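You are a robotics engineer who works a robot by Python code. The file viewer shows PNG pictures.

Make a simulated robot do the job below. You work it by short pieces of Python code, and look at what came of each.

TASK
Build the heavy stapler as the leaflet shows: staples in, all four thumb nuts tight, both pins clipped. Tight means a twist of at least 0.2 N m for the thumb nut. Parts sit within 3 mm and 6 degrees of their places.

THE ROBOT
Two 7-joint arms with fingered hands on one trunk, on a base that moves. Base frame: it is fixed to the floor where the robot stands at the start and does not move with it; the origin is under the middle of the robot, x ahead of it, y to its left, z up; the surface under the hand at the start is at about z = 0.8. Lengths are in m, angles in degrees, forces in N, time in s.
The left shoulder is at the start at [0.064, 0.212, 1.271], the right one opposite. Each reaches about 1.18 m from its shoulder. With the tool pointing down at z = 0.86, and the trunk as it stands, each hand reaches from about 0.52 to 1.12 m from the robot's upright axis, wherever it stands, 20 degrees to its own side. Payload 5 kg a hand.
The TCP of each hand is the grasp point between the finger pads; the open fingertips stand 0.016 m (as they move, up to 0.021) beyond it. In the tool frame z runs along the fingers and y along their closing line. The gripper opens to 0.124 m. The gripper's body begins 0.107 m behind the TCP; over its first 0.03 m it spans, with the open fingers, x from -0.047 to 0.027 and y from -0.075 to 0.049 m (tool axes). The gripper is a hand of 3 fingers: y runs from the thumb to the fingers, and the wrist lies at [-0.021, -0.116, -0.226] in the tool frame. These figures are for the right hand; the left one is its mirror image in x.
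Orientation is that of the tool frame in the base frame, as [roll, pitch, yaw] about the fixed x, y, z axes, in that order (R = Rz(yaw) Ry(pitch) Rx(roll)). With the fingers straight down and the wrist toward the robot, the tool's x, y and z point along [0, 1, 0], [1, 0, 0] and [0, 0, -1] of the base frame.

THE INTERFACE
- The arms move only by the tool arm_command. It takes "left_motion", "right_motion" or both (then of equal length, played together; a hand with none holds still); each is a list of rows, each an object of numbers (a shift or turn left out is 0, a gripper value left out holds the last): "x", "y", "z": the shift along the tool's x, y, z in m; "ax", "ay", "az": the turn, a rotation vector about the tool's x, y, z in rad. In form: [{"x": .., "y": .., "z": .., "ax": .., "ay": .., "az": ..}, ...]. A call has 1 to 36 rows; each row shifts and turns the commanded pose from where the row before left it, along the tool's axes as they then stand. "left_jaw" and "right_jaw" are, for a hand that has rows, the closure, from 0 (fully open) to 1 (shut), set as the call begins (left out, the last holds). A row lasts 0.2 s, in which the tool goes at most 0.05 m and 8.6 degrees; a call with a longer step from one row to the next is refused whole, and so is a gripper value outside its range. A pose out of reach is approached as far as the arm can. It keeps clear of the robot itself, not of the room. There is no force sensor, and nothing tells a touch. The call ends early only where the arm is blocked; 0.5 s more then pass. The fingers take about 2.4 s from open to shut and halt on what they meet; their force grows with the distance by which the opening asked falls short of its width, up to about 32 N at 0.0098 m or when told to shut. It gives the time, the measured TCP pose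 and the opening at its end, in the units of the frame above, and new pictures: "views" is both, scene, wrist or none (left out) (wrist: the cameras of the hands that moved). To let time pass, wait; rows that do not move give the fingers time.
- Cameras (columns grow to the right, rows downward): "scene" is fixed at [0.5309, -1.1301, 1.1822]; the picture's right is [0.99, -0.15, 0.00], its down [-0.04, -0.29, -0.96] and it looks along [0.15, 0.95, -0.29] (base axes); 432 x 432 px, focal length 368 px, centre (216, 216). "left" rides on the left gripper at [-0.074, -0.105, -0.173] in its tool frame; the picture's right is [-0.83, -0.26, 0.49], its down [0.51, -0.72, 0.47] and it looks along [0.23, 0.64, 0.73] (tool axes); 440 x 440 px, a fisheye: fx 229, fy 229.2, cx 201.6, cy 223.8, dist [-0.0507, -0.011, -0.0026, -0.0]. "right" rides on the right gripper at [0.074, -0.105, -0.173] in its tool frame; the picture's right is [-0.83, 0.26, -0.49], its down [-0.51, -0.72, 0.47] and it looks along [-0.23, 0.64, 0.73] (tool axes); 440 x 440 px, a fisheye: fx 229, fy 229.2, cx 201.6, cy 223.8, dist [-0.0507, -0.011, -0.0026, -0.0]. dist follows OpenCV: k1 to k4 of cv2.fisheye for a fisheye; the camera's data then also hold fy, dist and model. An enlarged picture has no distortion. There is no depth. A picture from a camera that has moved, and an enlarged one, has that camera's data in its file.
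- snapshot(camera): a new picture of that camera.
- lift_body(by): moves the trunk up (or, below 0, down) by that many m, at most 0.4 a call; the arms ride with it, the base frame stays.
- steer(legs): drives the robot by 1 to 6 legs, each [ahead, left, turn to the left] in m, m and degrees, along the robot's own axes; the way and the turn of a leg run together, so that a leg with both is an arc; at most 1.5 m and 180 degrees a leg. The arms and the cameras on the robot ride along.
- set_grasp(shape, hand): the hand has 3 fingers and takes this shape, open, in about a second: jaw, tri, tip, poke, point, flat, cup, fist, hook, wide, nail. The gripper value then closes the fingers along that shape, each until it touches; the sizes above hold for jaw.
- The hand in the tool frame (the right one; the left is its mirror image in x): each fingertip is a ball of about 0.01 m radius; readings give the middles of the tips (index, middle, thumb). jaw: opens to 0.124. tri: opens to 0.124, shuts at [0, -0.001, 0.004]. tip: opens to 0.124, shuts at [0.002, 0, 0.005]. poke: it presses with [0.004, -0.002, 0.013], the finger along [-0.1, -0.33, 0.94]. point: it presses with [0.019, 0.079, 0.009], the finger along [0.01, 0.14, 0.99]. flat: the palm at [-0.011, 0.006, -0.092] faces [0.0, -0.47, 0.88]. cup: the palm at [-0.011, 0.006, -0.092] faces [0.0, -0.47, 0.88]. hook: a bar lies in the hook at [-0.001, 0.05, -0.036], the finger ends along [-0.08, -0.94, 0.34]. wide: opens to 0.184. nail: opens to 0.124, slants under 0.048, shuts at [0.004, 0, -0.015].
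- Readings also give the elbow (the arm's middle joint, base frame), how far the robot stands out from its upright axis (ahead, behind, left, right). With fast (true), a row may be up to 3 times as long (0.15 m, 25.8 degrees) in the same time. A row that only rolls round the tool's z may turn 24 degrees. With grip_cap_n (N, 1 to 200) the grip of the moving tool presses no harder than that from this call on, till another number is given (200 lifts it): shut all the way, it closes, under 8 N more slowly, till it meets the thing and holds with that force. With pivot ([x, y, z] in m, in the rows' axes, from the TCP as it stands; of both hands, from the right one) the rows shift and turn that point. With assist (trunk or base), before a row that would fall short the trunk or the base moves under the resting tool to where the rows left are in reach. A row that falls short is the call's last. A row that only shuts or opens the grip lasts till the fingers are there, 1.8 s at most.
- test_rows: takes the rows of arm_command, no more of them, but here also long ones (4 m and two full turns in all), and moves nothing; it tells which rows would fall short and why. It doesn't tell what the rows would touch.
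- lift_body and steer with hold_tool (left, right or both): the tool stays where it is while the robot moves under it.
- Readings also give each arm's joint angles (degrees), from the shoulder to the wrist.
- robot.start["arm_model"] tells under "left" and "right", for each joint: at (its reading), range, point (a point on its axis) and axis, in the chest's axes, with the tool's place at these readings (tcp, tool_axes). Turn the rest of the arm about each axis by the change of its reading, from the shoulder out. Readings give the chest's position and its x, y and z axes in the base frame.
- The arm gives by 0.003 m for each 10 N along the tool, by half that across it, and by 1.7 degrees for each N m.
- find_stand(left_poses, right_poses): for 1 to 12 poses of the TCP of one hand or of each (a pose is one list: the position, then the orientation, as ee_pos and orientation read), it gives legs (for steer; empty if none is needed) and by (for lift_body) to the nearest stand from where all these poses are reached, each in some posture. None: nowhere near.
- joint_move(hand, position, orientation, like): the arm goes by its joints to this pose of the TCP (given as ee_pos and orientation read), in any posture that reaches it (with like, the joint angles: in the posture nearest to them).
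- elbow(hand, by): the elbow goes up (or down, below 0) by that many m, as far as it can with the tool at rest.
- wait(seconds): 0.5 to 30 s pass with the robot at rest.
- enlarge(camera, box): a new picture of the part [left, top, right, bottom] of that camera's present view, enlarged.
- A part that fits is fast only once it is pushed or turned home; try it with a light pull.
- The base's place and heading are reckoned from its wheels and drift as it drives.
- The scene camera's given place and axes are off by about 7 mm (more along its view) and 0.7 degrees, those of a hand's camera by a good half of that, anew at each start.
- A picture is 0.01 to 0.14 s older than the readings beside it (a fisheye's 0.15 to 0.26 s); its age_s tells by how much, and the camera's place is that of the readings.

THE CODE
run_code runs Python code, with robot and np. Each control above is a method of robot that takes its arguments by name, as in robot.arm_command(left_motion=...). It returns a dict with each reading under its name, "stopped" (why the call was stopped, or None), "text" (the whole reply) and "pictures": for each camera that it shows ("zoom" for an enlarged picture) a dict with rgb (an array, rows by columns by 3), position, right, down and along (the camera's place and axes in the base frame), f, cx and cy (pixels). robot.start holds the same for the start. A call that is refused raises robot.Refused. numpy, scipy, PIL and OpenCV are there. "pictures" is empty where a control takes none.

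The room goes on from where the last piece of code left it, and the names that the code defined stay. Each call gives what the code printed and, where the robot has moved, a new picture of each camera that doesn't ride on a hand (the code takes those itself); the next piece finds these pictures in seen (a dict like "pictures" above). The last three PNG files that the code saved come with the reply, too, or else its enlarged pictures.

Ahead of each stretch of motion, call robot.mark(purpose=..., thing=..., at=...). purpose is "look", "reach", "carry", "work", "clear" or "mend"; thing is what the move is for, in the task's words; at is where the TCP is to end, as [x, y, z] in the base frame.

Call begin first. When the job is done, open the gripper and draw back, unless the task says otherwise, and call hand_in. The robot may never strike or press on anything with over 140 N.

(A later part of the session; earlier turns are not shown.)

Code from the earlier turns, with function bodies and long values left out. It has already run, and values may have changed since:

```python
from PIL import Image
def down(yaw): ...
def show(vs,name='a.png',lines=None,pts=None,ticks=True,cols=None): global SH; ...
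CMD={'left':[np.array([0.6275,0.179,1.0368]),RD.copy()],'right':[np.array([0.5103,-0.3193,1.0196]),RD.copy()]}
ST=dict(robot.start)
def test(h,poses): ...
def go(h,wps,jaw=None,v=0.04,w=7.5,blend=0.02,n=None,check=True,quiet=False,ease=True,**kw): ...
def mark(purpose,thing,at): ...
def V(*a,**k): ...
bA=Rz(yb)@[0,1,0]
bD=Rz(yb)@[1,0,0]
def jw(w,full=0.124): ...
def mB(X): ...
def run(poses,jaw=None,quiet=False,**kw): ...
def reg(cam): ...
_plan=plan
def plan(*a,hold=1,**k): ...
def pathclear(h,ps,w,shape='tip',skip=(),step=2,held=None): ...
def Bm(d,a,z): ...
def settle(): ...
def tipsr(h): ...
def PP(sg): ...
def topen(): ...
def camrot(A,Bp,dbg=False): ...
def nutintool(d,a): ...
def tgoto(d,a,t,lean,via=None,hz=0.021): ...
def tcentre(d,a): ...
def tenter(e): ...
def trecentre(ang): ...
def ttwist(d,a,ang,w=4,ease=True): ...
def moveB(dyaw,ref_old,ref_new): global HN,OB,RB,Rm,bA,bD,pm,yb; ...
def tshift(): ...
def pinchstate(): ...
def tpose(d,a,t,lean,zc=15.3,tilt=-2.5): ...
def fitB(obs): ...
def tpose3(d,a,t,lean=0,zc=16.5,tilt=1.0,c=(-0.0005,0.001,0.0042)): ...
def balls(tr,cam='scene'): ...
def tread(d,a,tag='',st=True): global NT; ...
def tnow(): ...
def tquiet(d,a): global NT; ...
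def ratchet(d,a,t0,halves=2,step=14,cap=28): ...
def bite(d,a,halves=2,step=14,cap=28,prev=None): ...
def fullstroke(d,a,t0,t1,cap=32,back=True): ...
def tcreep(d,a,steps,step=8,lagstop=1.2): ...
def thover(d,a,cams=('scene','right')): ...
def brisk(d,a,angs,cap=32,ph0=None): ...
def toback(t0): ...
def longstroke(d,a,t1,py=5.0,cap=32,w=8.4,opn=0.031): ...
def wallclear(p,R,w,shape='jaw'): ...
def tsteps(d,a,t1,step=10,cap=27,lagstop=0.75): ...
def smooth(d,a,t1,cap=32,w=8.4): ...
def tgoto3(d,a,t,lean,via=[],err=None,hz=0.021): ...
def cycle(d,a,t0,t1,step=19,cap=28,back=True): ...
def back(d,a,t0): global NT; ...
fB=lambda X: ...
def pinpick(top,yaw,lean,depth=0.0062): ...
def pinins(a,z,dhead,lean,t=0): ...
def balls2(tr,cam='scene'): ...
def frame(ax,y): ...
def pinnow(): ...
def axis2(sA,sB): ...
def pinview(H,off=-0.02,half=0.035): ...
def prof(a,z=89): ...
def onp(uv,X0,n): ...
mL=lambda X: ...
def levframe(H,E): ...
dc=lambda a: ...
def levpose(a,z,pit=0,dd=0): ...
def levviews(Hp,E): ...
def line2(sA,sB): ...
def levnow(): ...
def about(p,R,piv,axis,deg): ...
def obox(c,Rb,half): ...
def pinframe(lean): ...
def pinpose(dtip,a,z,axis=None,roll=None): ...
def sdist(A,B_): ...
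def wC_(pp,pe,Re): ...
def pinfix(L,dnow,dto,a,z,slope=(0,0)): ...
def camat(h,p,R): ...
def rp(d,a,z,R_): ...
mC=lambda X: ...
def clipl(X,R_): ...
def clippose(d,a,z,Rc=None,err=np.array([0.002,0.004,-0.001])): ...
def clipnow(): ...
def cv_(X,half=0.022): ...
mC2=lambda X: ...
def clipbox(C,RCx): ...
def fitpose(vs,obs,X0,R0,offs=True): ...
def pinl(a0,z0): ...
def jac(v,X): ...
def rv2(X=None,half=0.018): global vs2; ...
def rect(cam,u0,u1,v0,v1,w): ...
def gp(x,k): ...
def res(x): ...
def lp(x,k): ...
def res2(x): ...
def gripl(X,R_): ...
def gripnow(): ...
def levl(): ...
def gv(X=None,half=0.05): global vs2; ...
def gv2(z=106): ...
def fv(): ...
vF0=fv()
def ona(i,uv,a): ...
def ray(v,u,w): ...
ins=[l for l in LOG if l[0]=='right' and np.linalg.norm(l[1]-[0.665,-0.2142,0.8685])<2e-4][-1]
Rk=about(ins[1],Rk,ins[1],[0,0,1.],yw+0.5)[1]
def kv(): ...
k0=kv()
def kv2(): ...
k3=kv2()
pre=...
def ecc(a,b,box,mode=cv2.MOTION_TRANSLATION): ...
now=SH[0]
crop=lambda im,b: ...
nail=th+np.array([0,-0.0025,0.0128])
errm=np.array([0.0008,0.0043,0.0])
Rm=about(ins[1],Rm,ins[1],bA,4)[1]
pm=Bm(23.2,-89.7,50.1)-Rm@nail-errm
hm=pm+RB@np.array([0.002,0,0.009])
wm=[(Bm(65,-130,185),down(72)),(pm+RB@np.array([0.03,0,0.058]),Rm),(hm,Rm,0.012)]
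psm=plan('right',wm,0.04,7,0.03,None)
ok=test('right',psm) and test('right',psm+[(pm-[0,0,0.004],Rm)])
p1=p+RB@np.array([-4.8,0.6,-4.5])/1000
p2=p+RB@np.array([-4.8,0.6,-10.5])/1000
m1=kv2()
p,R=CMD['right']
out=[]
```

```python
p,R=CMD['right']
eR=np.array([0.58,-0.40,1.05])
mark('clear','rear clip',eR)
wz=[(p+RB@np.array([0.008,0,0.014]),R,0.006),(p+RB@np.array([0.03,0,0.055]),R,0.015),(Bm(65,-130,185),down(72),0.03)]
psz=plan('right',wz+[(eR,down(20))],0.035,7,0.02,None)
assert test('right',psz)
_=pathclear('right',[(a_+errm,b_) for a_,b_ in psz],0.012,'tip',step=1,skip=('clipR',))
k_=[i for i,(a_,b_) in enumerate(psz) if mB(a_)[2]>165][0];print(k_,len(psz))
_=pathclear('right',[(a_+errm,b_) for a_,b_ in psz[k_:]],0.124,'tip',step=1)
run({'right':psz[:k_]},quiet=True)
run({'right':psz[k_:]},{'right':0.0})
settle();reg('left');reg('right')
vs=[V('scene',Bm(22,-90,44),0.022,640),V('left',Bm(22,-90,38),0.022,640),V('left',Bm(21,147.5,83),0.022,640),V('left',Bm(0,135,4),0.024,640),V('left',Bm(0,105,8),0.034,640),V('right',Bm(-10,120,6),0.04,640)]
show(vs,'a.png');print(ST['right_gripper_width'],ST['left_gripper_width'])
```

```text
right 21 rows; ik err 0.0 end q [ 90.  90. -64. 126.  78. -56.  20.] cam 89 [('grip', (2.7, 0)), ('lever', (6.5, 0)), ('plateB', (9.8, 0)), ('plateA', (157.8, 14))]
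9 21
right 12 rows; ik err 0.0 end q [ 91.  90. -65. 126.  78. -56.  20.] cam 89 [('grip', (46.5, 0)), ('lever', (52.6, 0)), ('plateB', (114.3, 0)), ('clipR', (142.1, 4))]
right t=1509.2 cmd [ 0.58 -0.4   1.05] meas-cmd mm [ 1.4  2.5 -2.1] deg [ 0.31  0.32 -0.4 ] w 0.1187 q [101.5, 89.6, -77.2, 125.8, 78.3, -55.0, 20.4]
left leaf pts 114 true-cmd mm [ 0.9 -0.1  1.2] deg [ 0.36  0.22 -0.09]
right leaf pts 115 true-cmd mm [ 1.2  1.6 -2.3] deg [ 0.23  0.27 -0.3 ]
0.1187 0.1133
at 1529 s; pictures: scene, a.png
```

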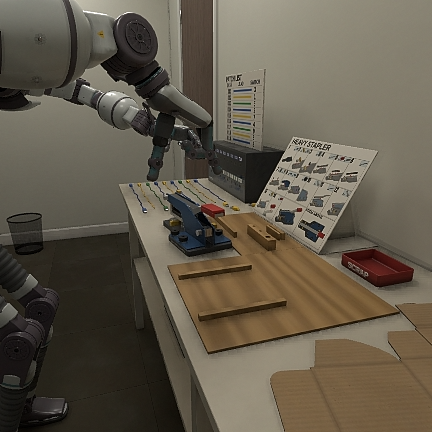

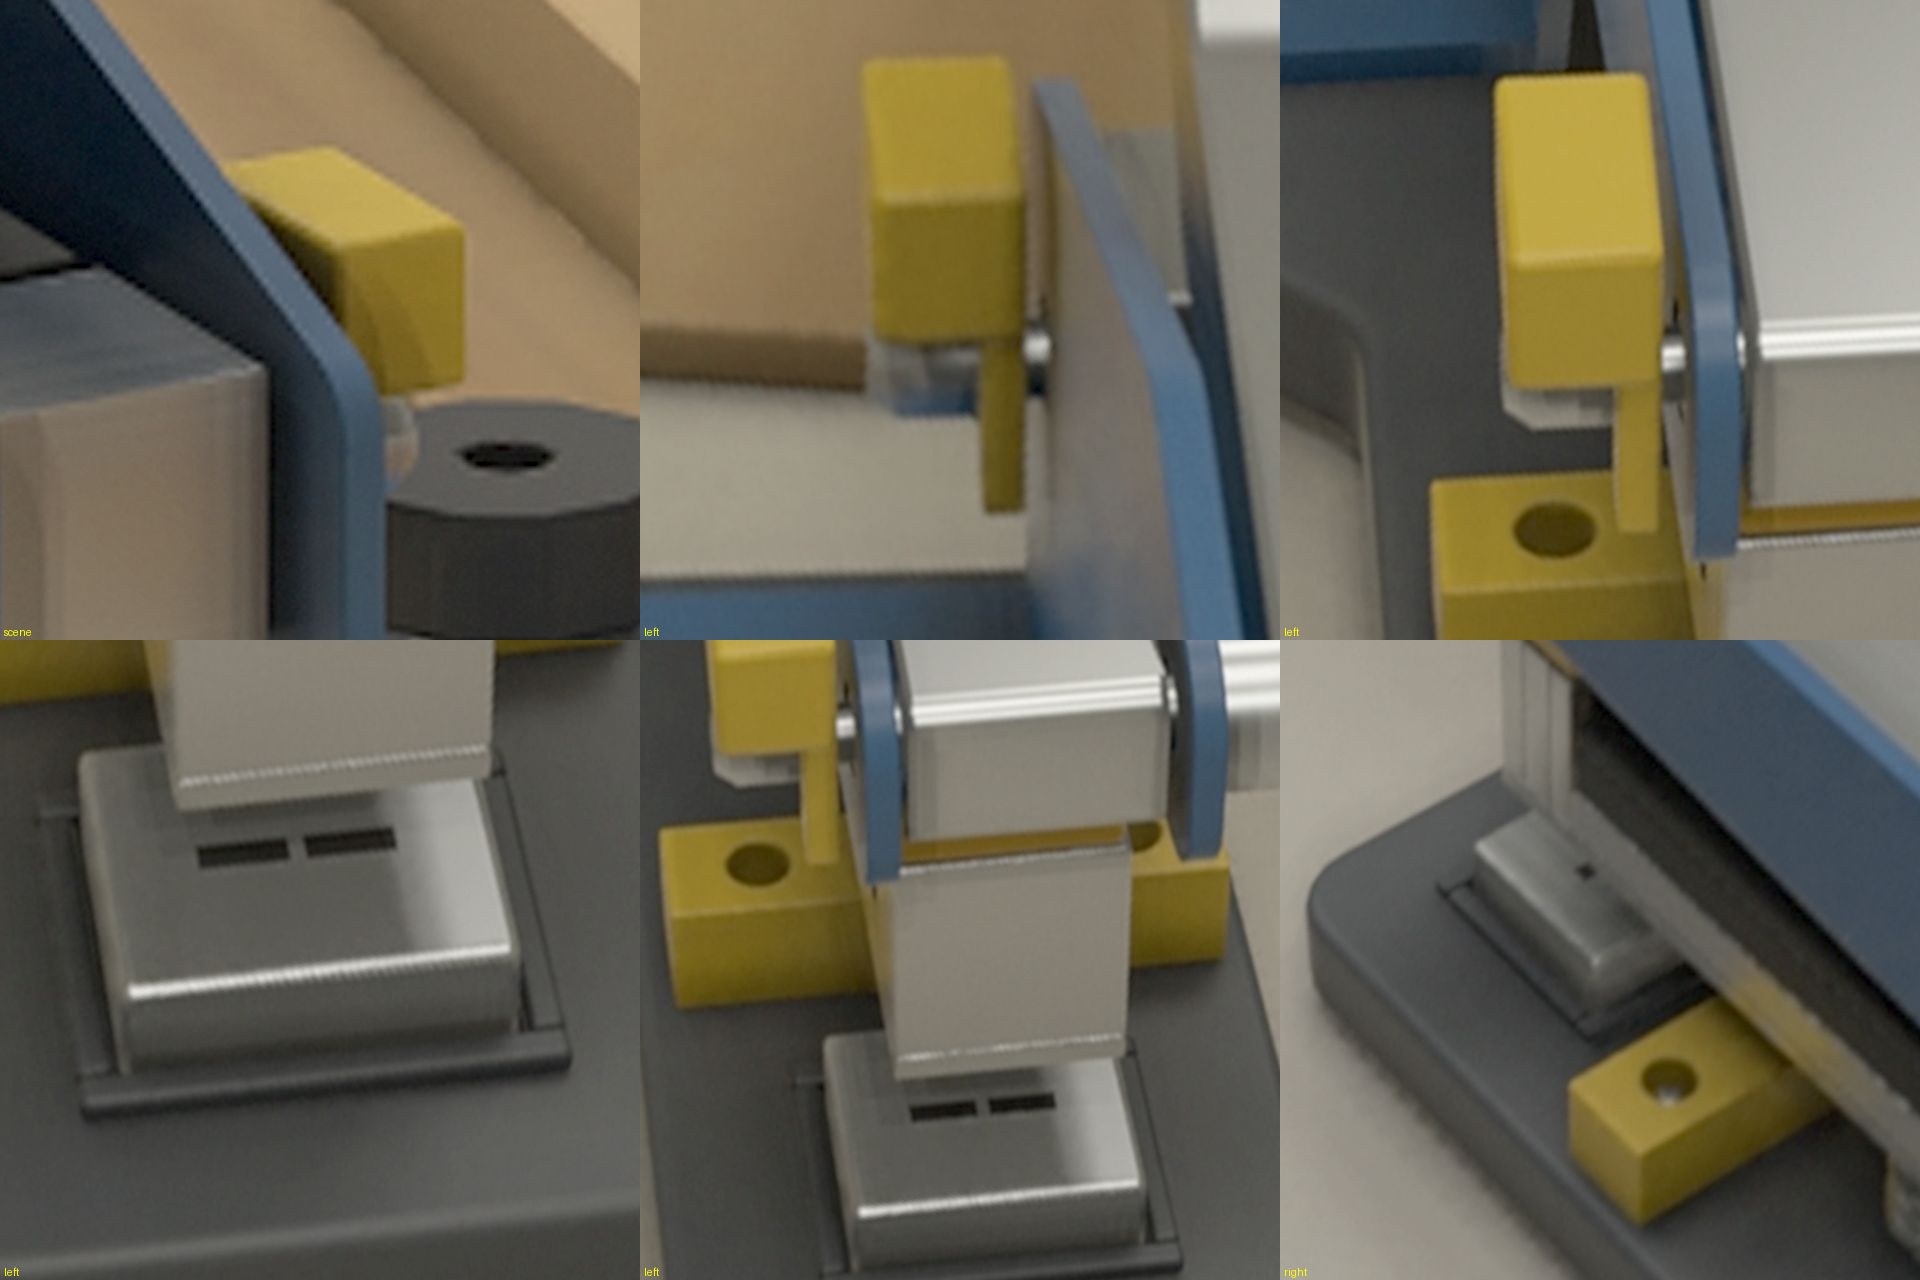

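```python
def nutv(cam,X,s=None,T=None): return V(cam,X,0.018,470,s=s,T=T)
NF,NR=Bm(54,0,14),Bm(54,-58,14)
olds=[]
for nm,lst in[('k0',k0),('pre',pre),('now',now),('vF0',vF0)]:
    for i,v_ in enumerate(lst):
        for X,xn in((NF,'F'),(NR,'R')):
            try:
                w_=nutv(v_['cam'],X,v_['s'],v_['T']);cov=(w_['rgb'].sum(2)>0).mean()
                if cov>0.9: olds.append((nm,i,v_['cam'],xn,w_));print(nm,i,v_['cam'],xn,round(cov,2))
            except Exception as e: pass
pick={}
for nm,i,c_,xn,w_ in olds: pick.setdefault((c_,xn),w_) if nm=='now' else None
keys=list(pick)[:4]
new=[nutv(c_,NF if xn=='F' else NR) for c_,xn in keys]
print(keys)
Image.fromarray(np.vstack([np.hstack([pick[k]['rgb'] for k in keys]),np.hstack([w_['rgb'] for w_ in new])])).save('a.png')
```

```text
k0 0 scene F 1.0
k0 0 scene R 1.0
pre 0 scene F 1.0
pre 0 scene R 1.0
pre 2 scene F 1.0
pre 2 scene R 1.0
now 0 scene F 1.0
now 0 scene R 1.0
now 4 scene F 1.0
now 4 scene R 1.0
now 5 left F 1.0
now 5 left R 1.0
[('scene', 'F'), ('scene', 'R'), ('left', 'F'), ('left', 'R')]
at 1535 s; pictures: a.png
```

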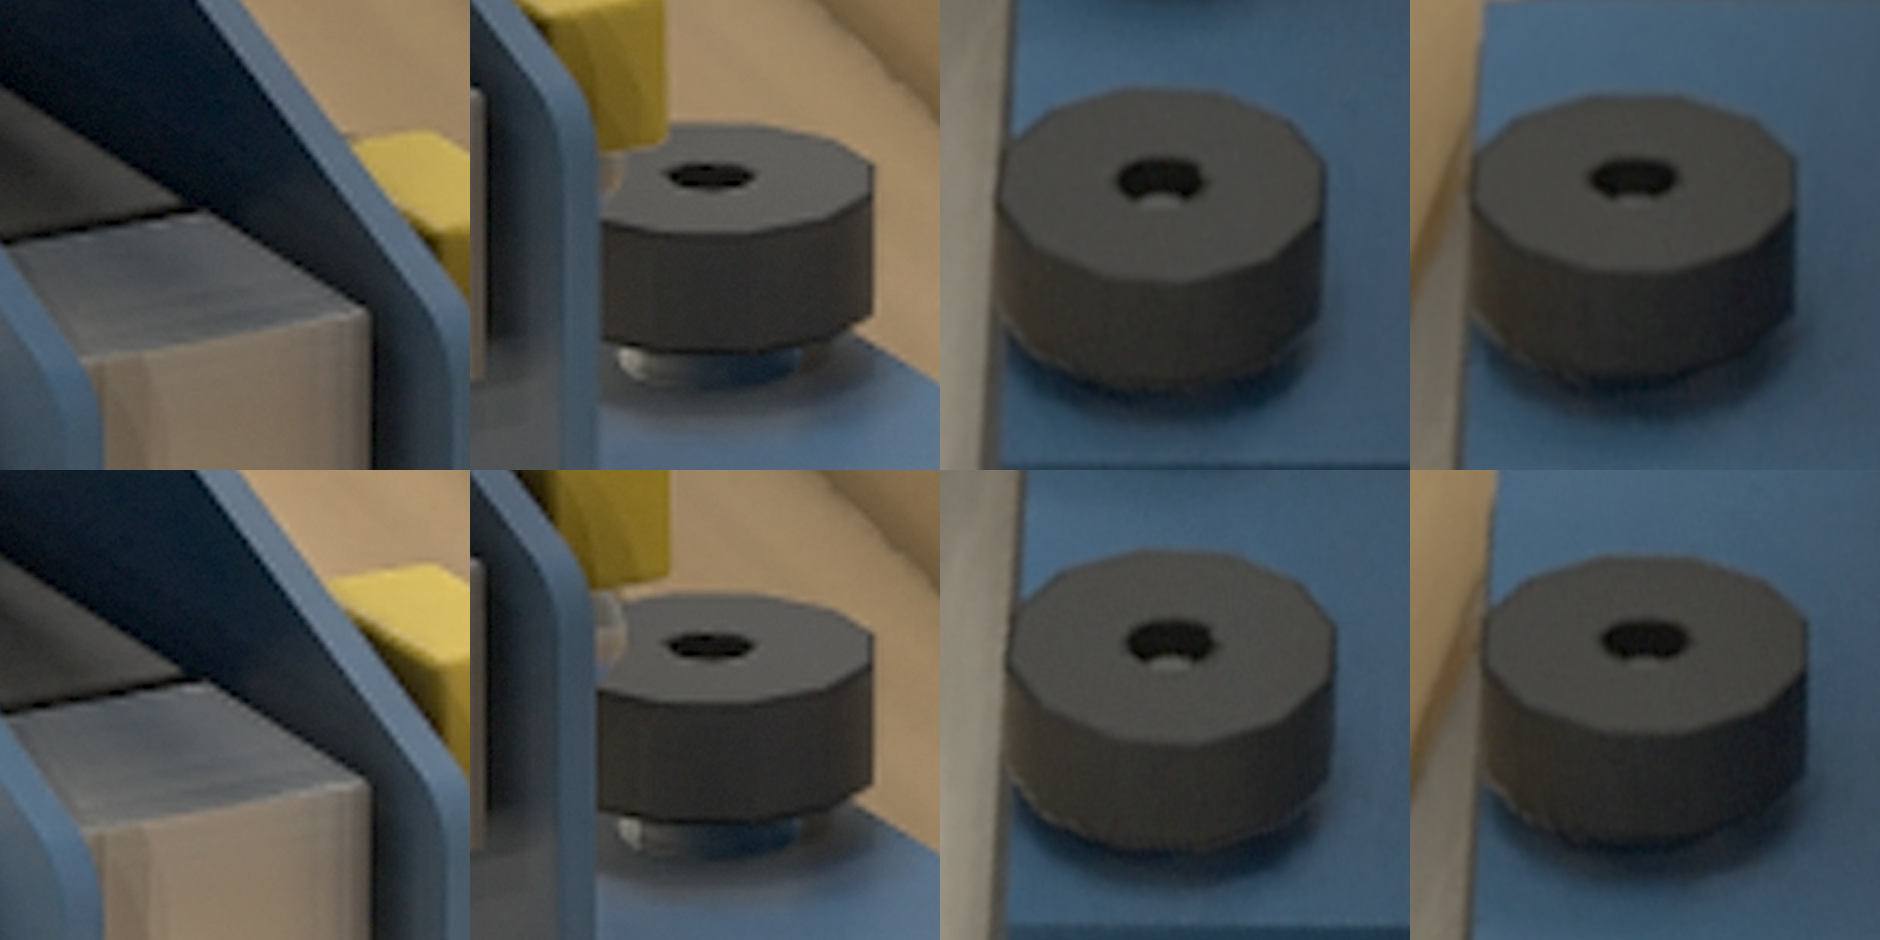

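```python
vs=[V('left',Bm(0,136,4),0.021,950),V('right',Bm(-5,136,4),0.021,950),V('right',Bm(-22,106,10),0.014,950),V('scene',Bm(-1.5,-163.6,102),0.019,950)]
show(vs,'a.png',cols=2)
for v in vs: print(mB(v['position']))
```

```text
[ 47.5 454.3 346.3]
[-225.5 -160.4  410.1]
[-225.5 -160.4  410.1]
[-423.2 -919.9  366.5]
at 1542 s; pictures: a.png
```

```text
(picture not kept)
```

Request:
hand_in()

```text
Handed in.
```

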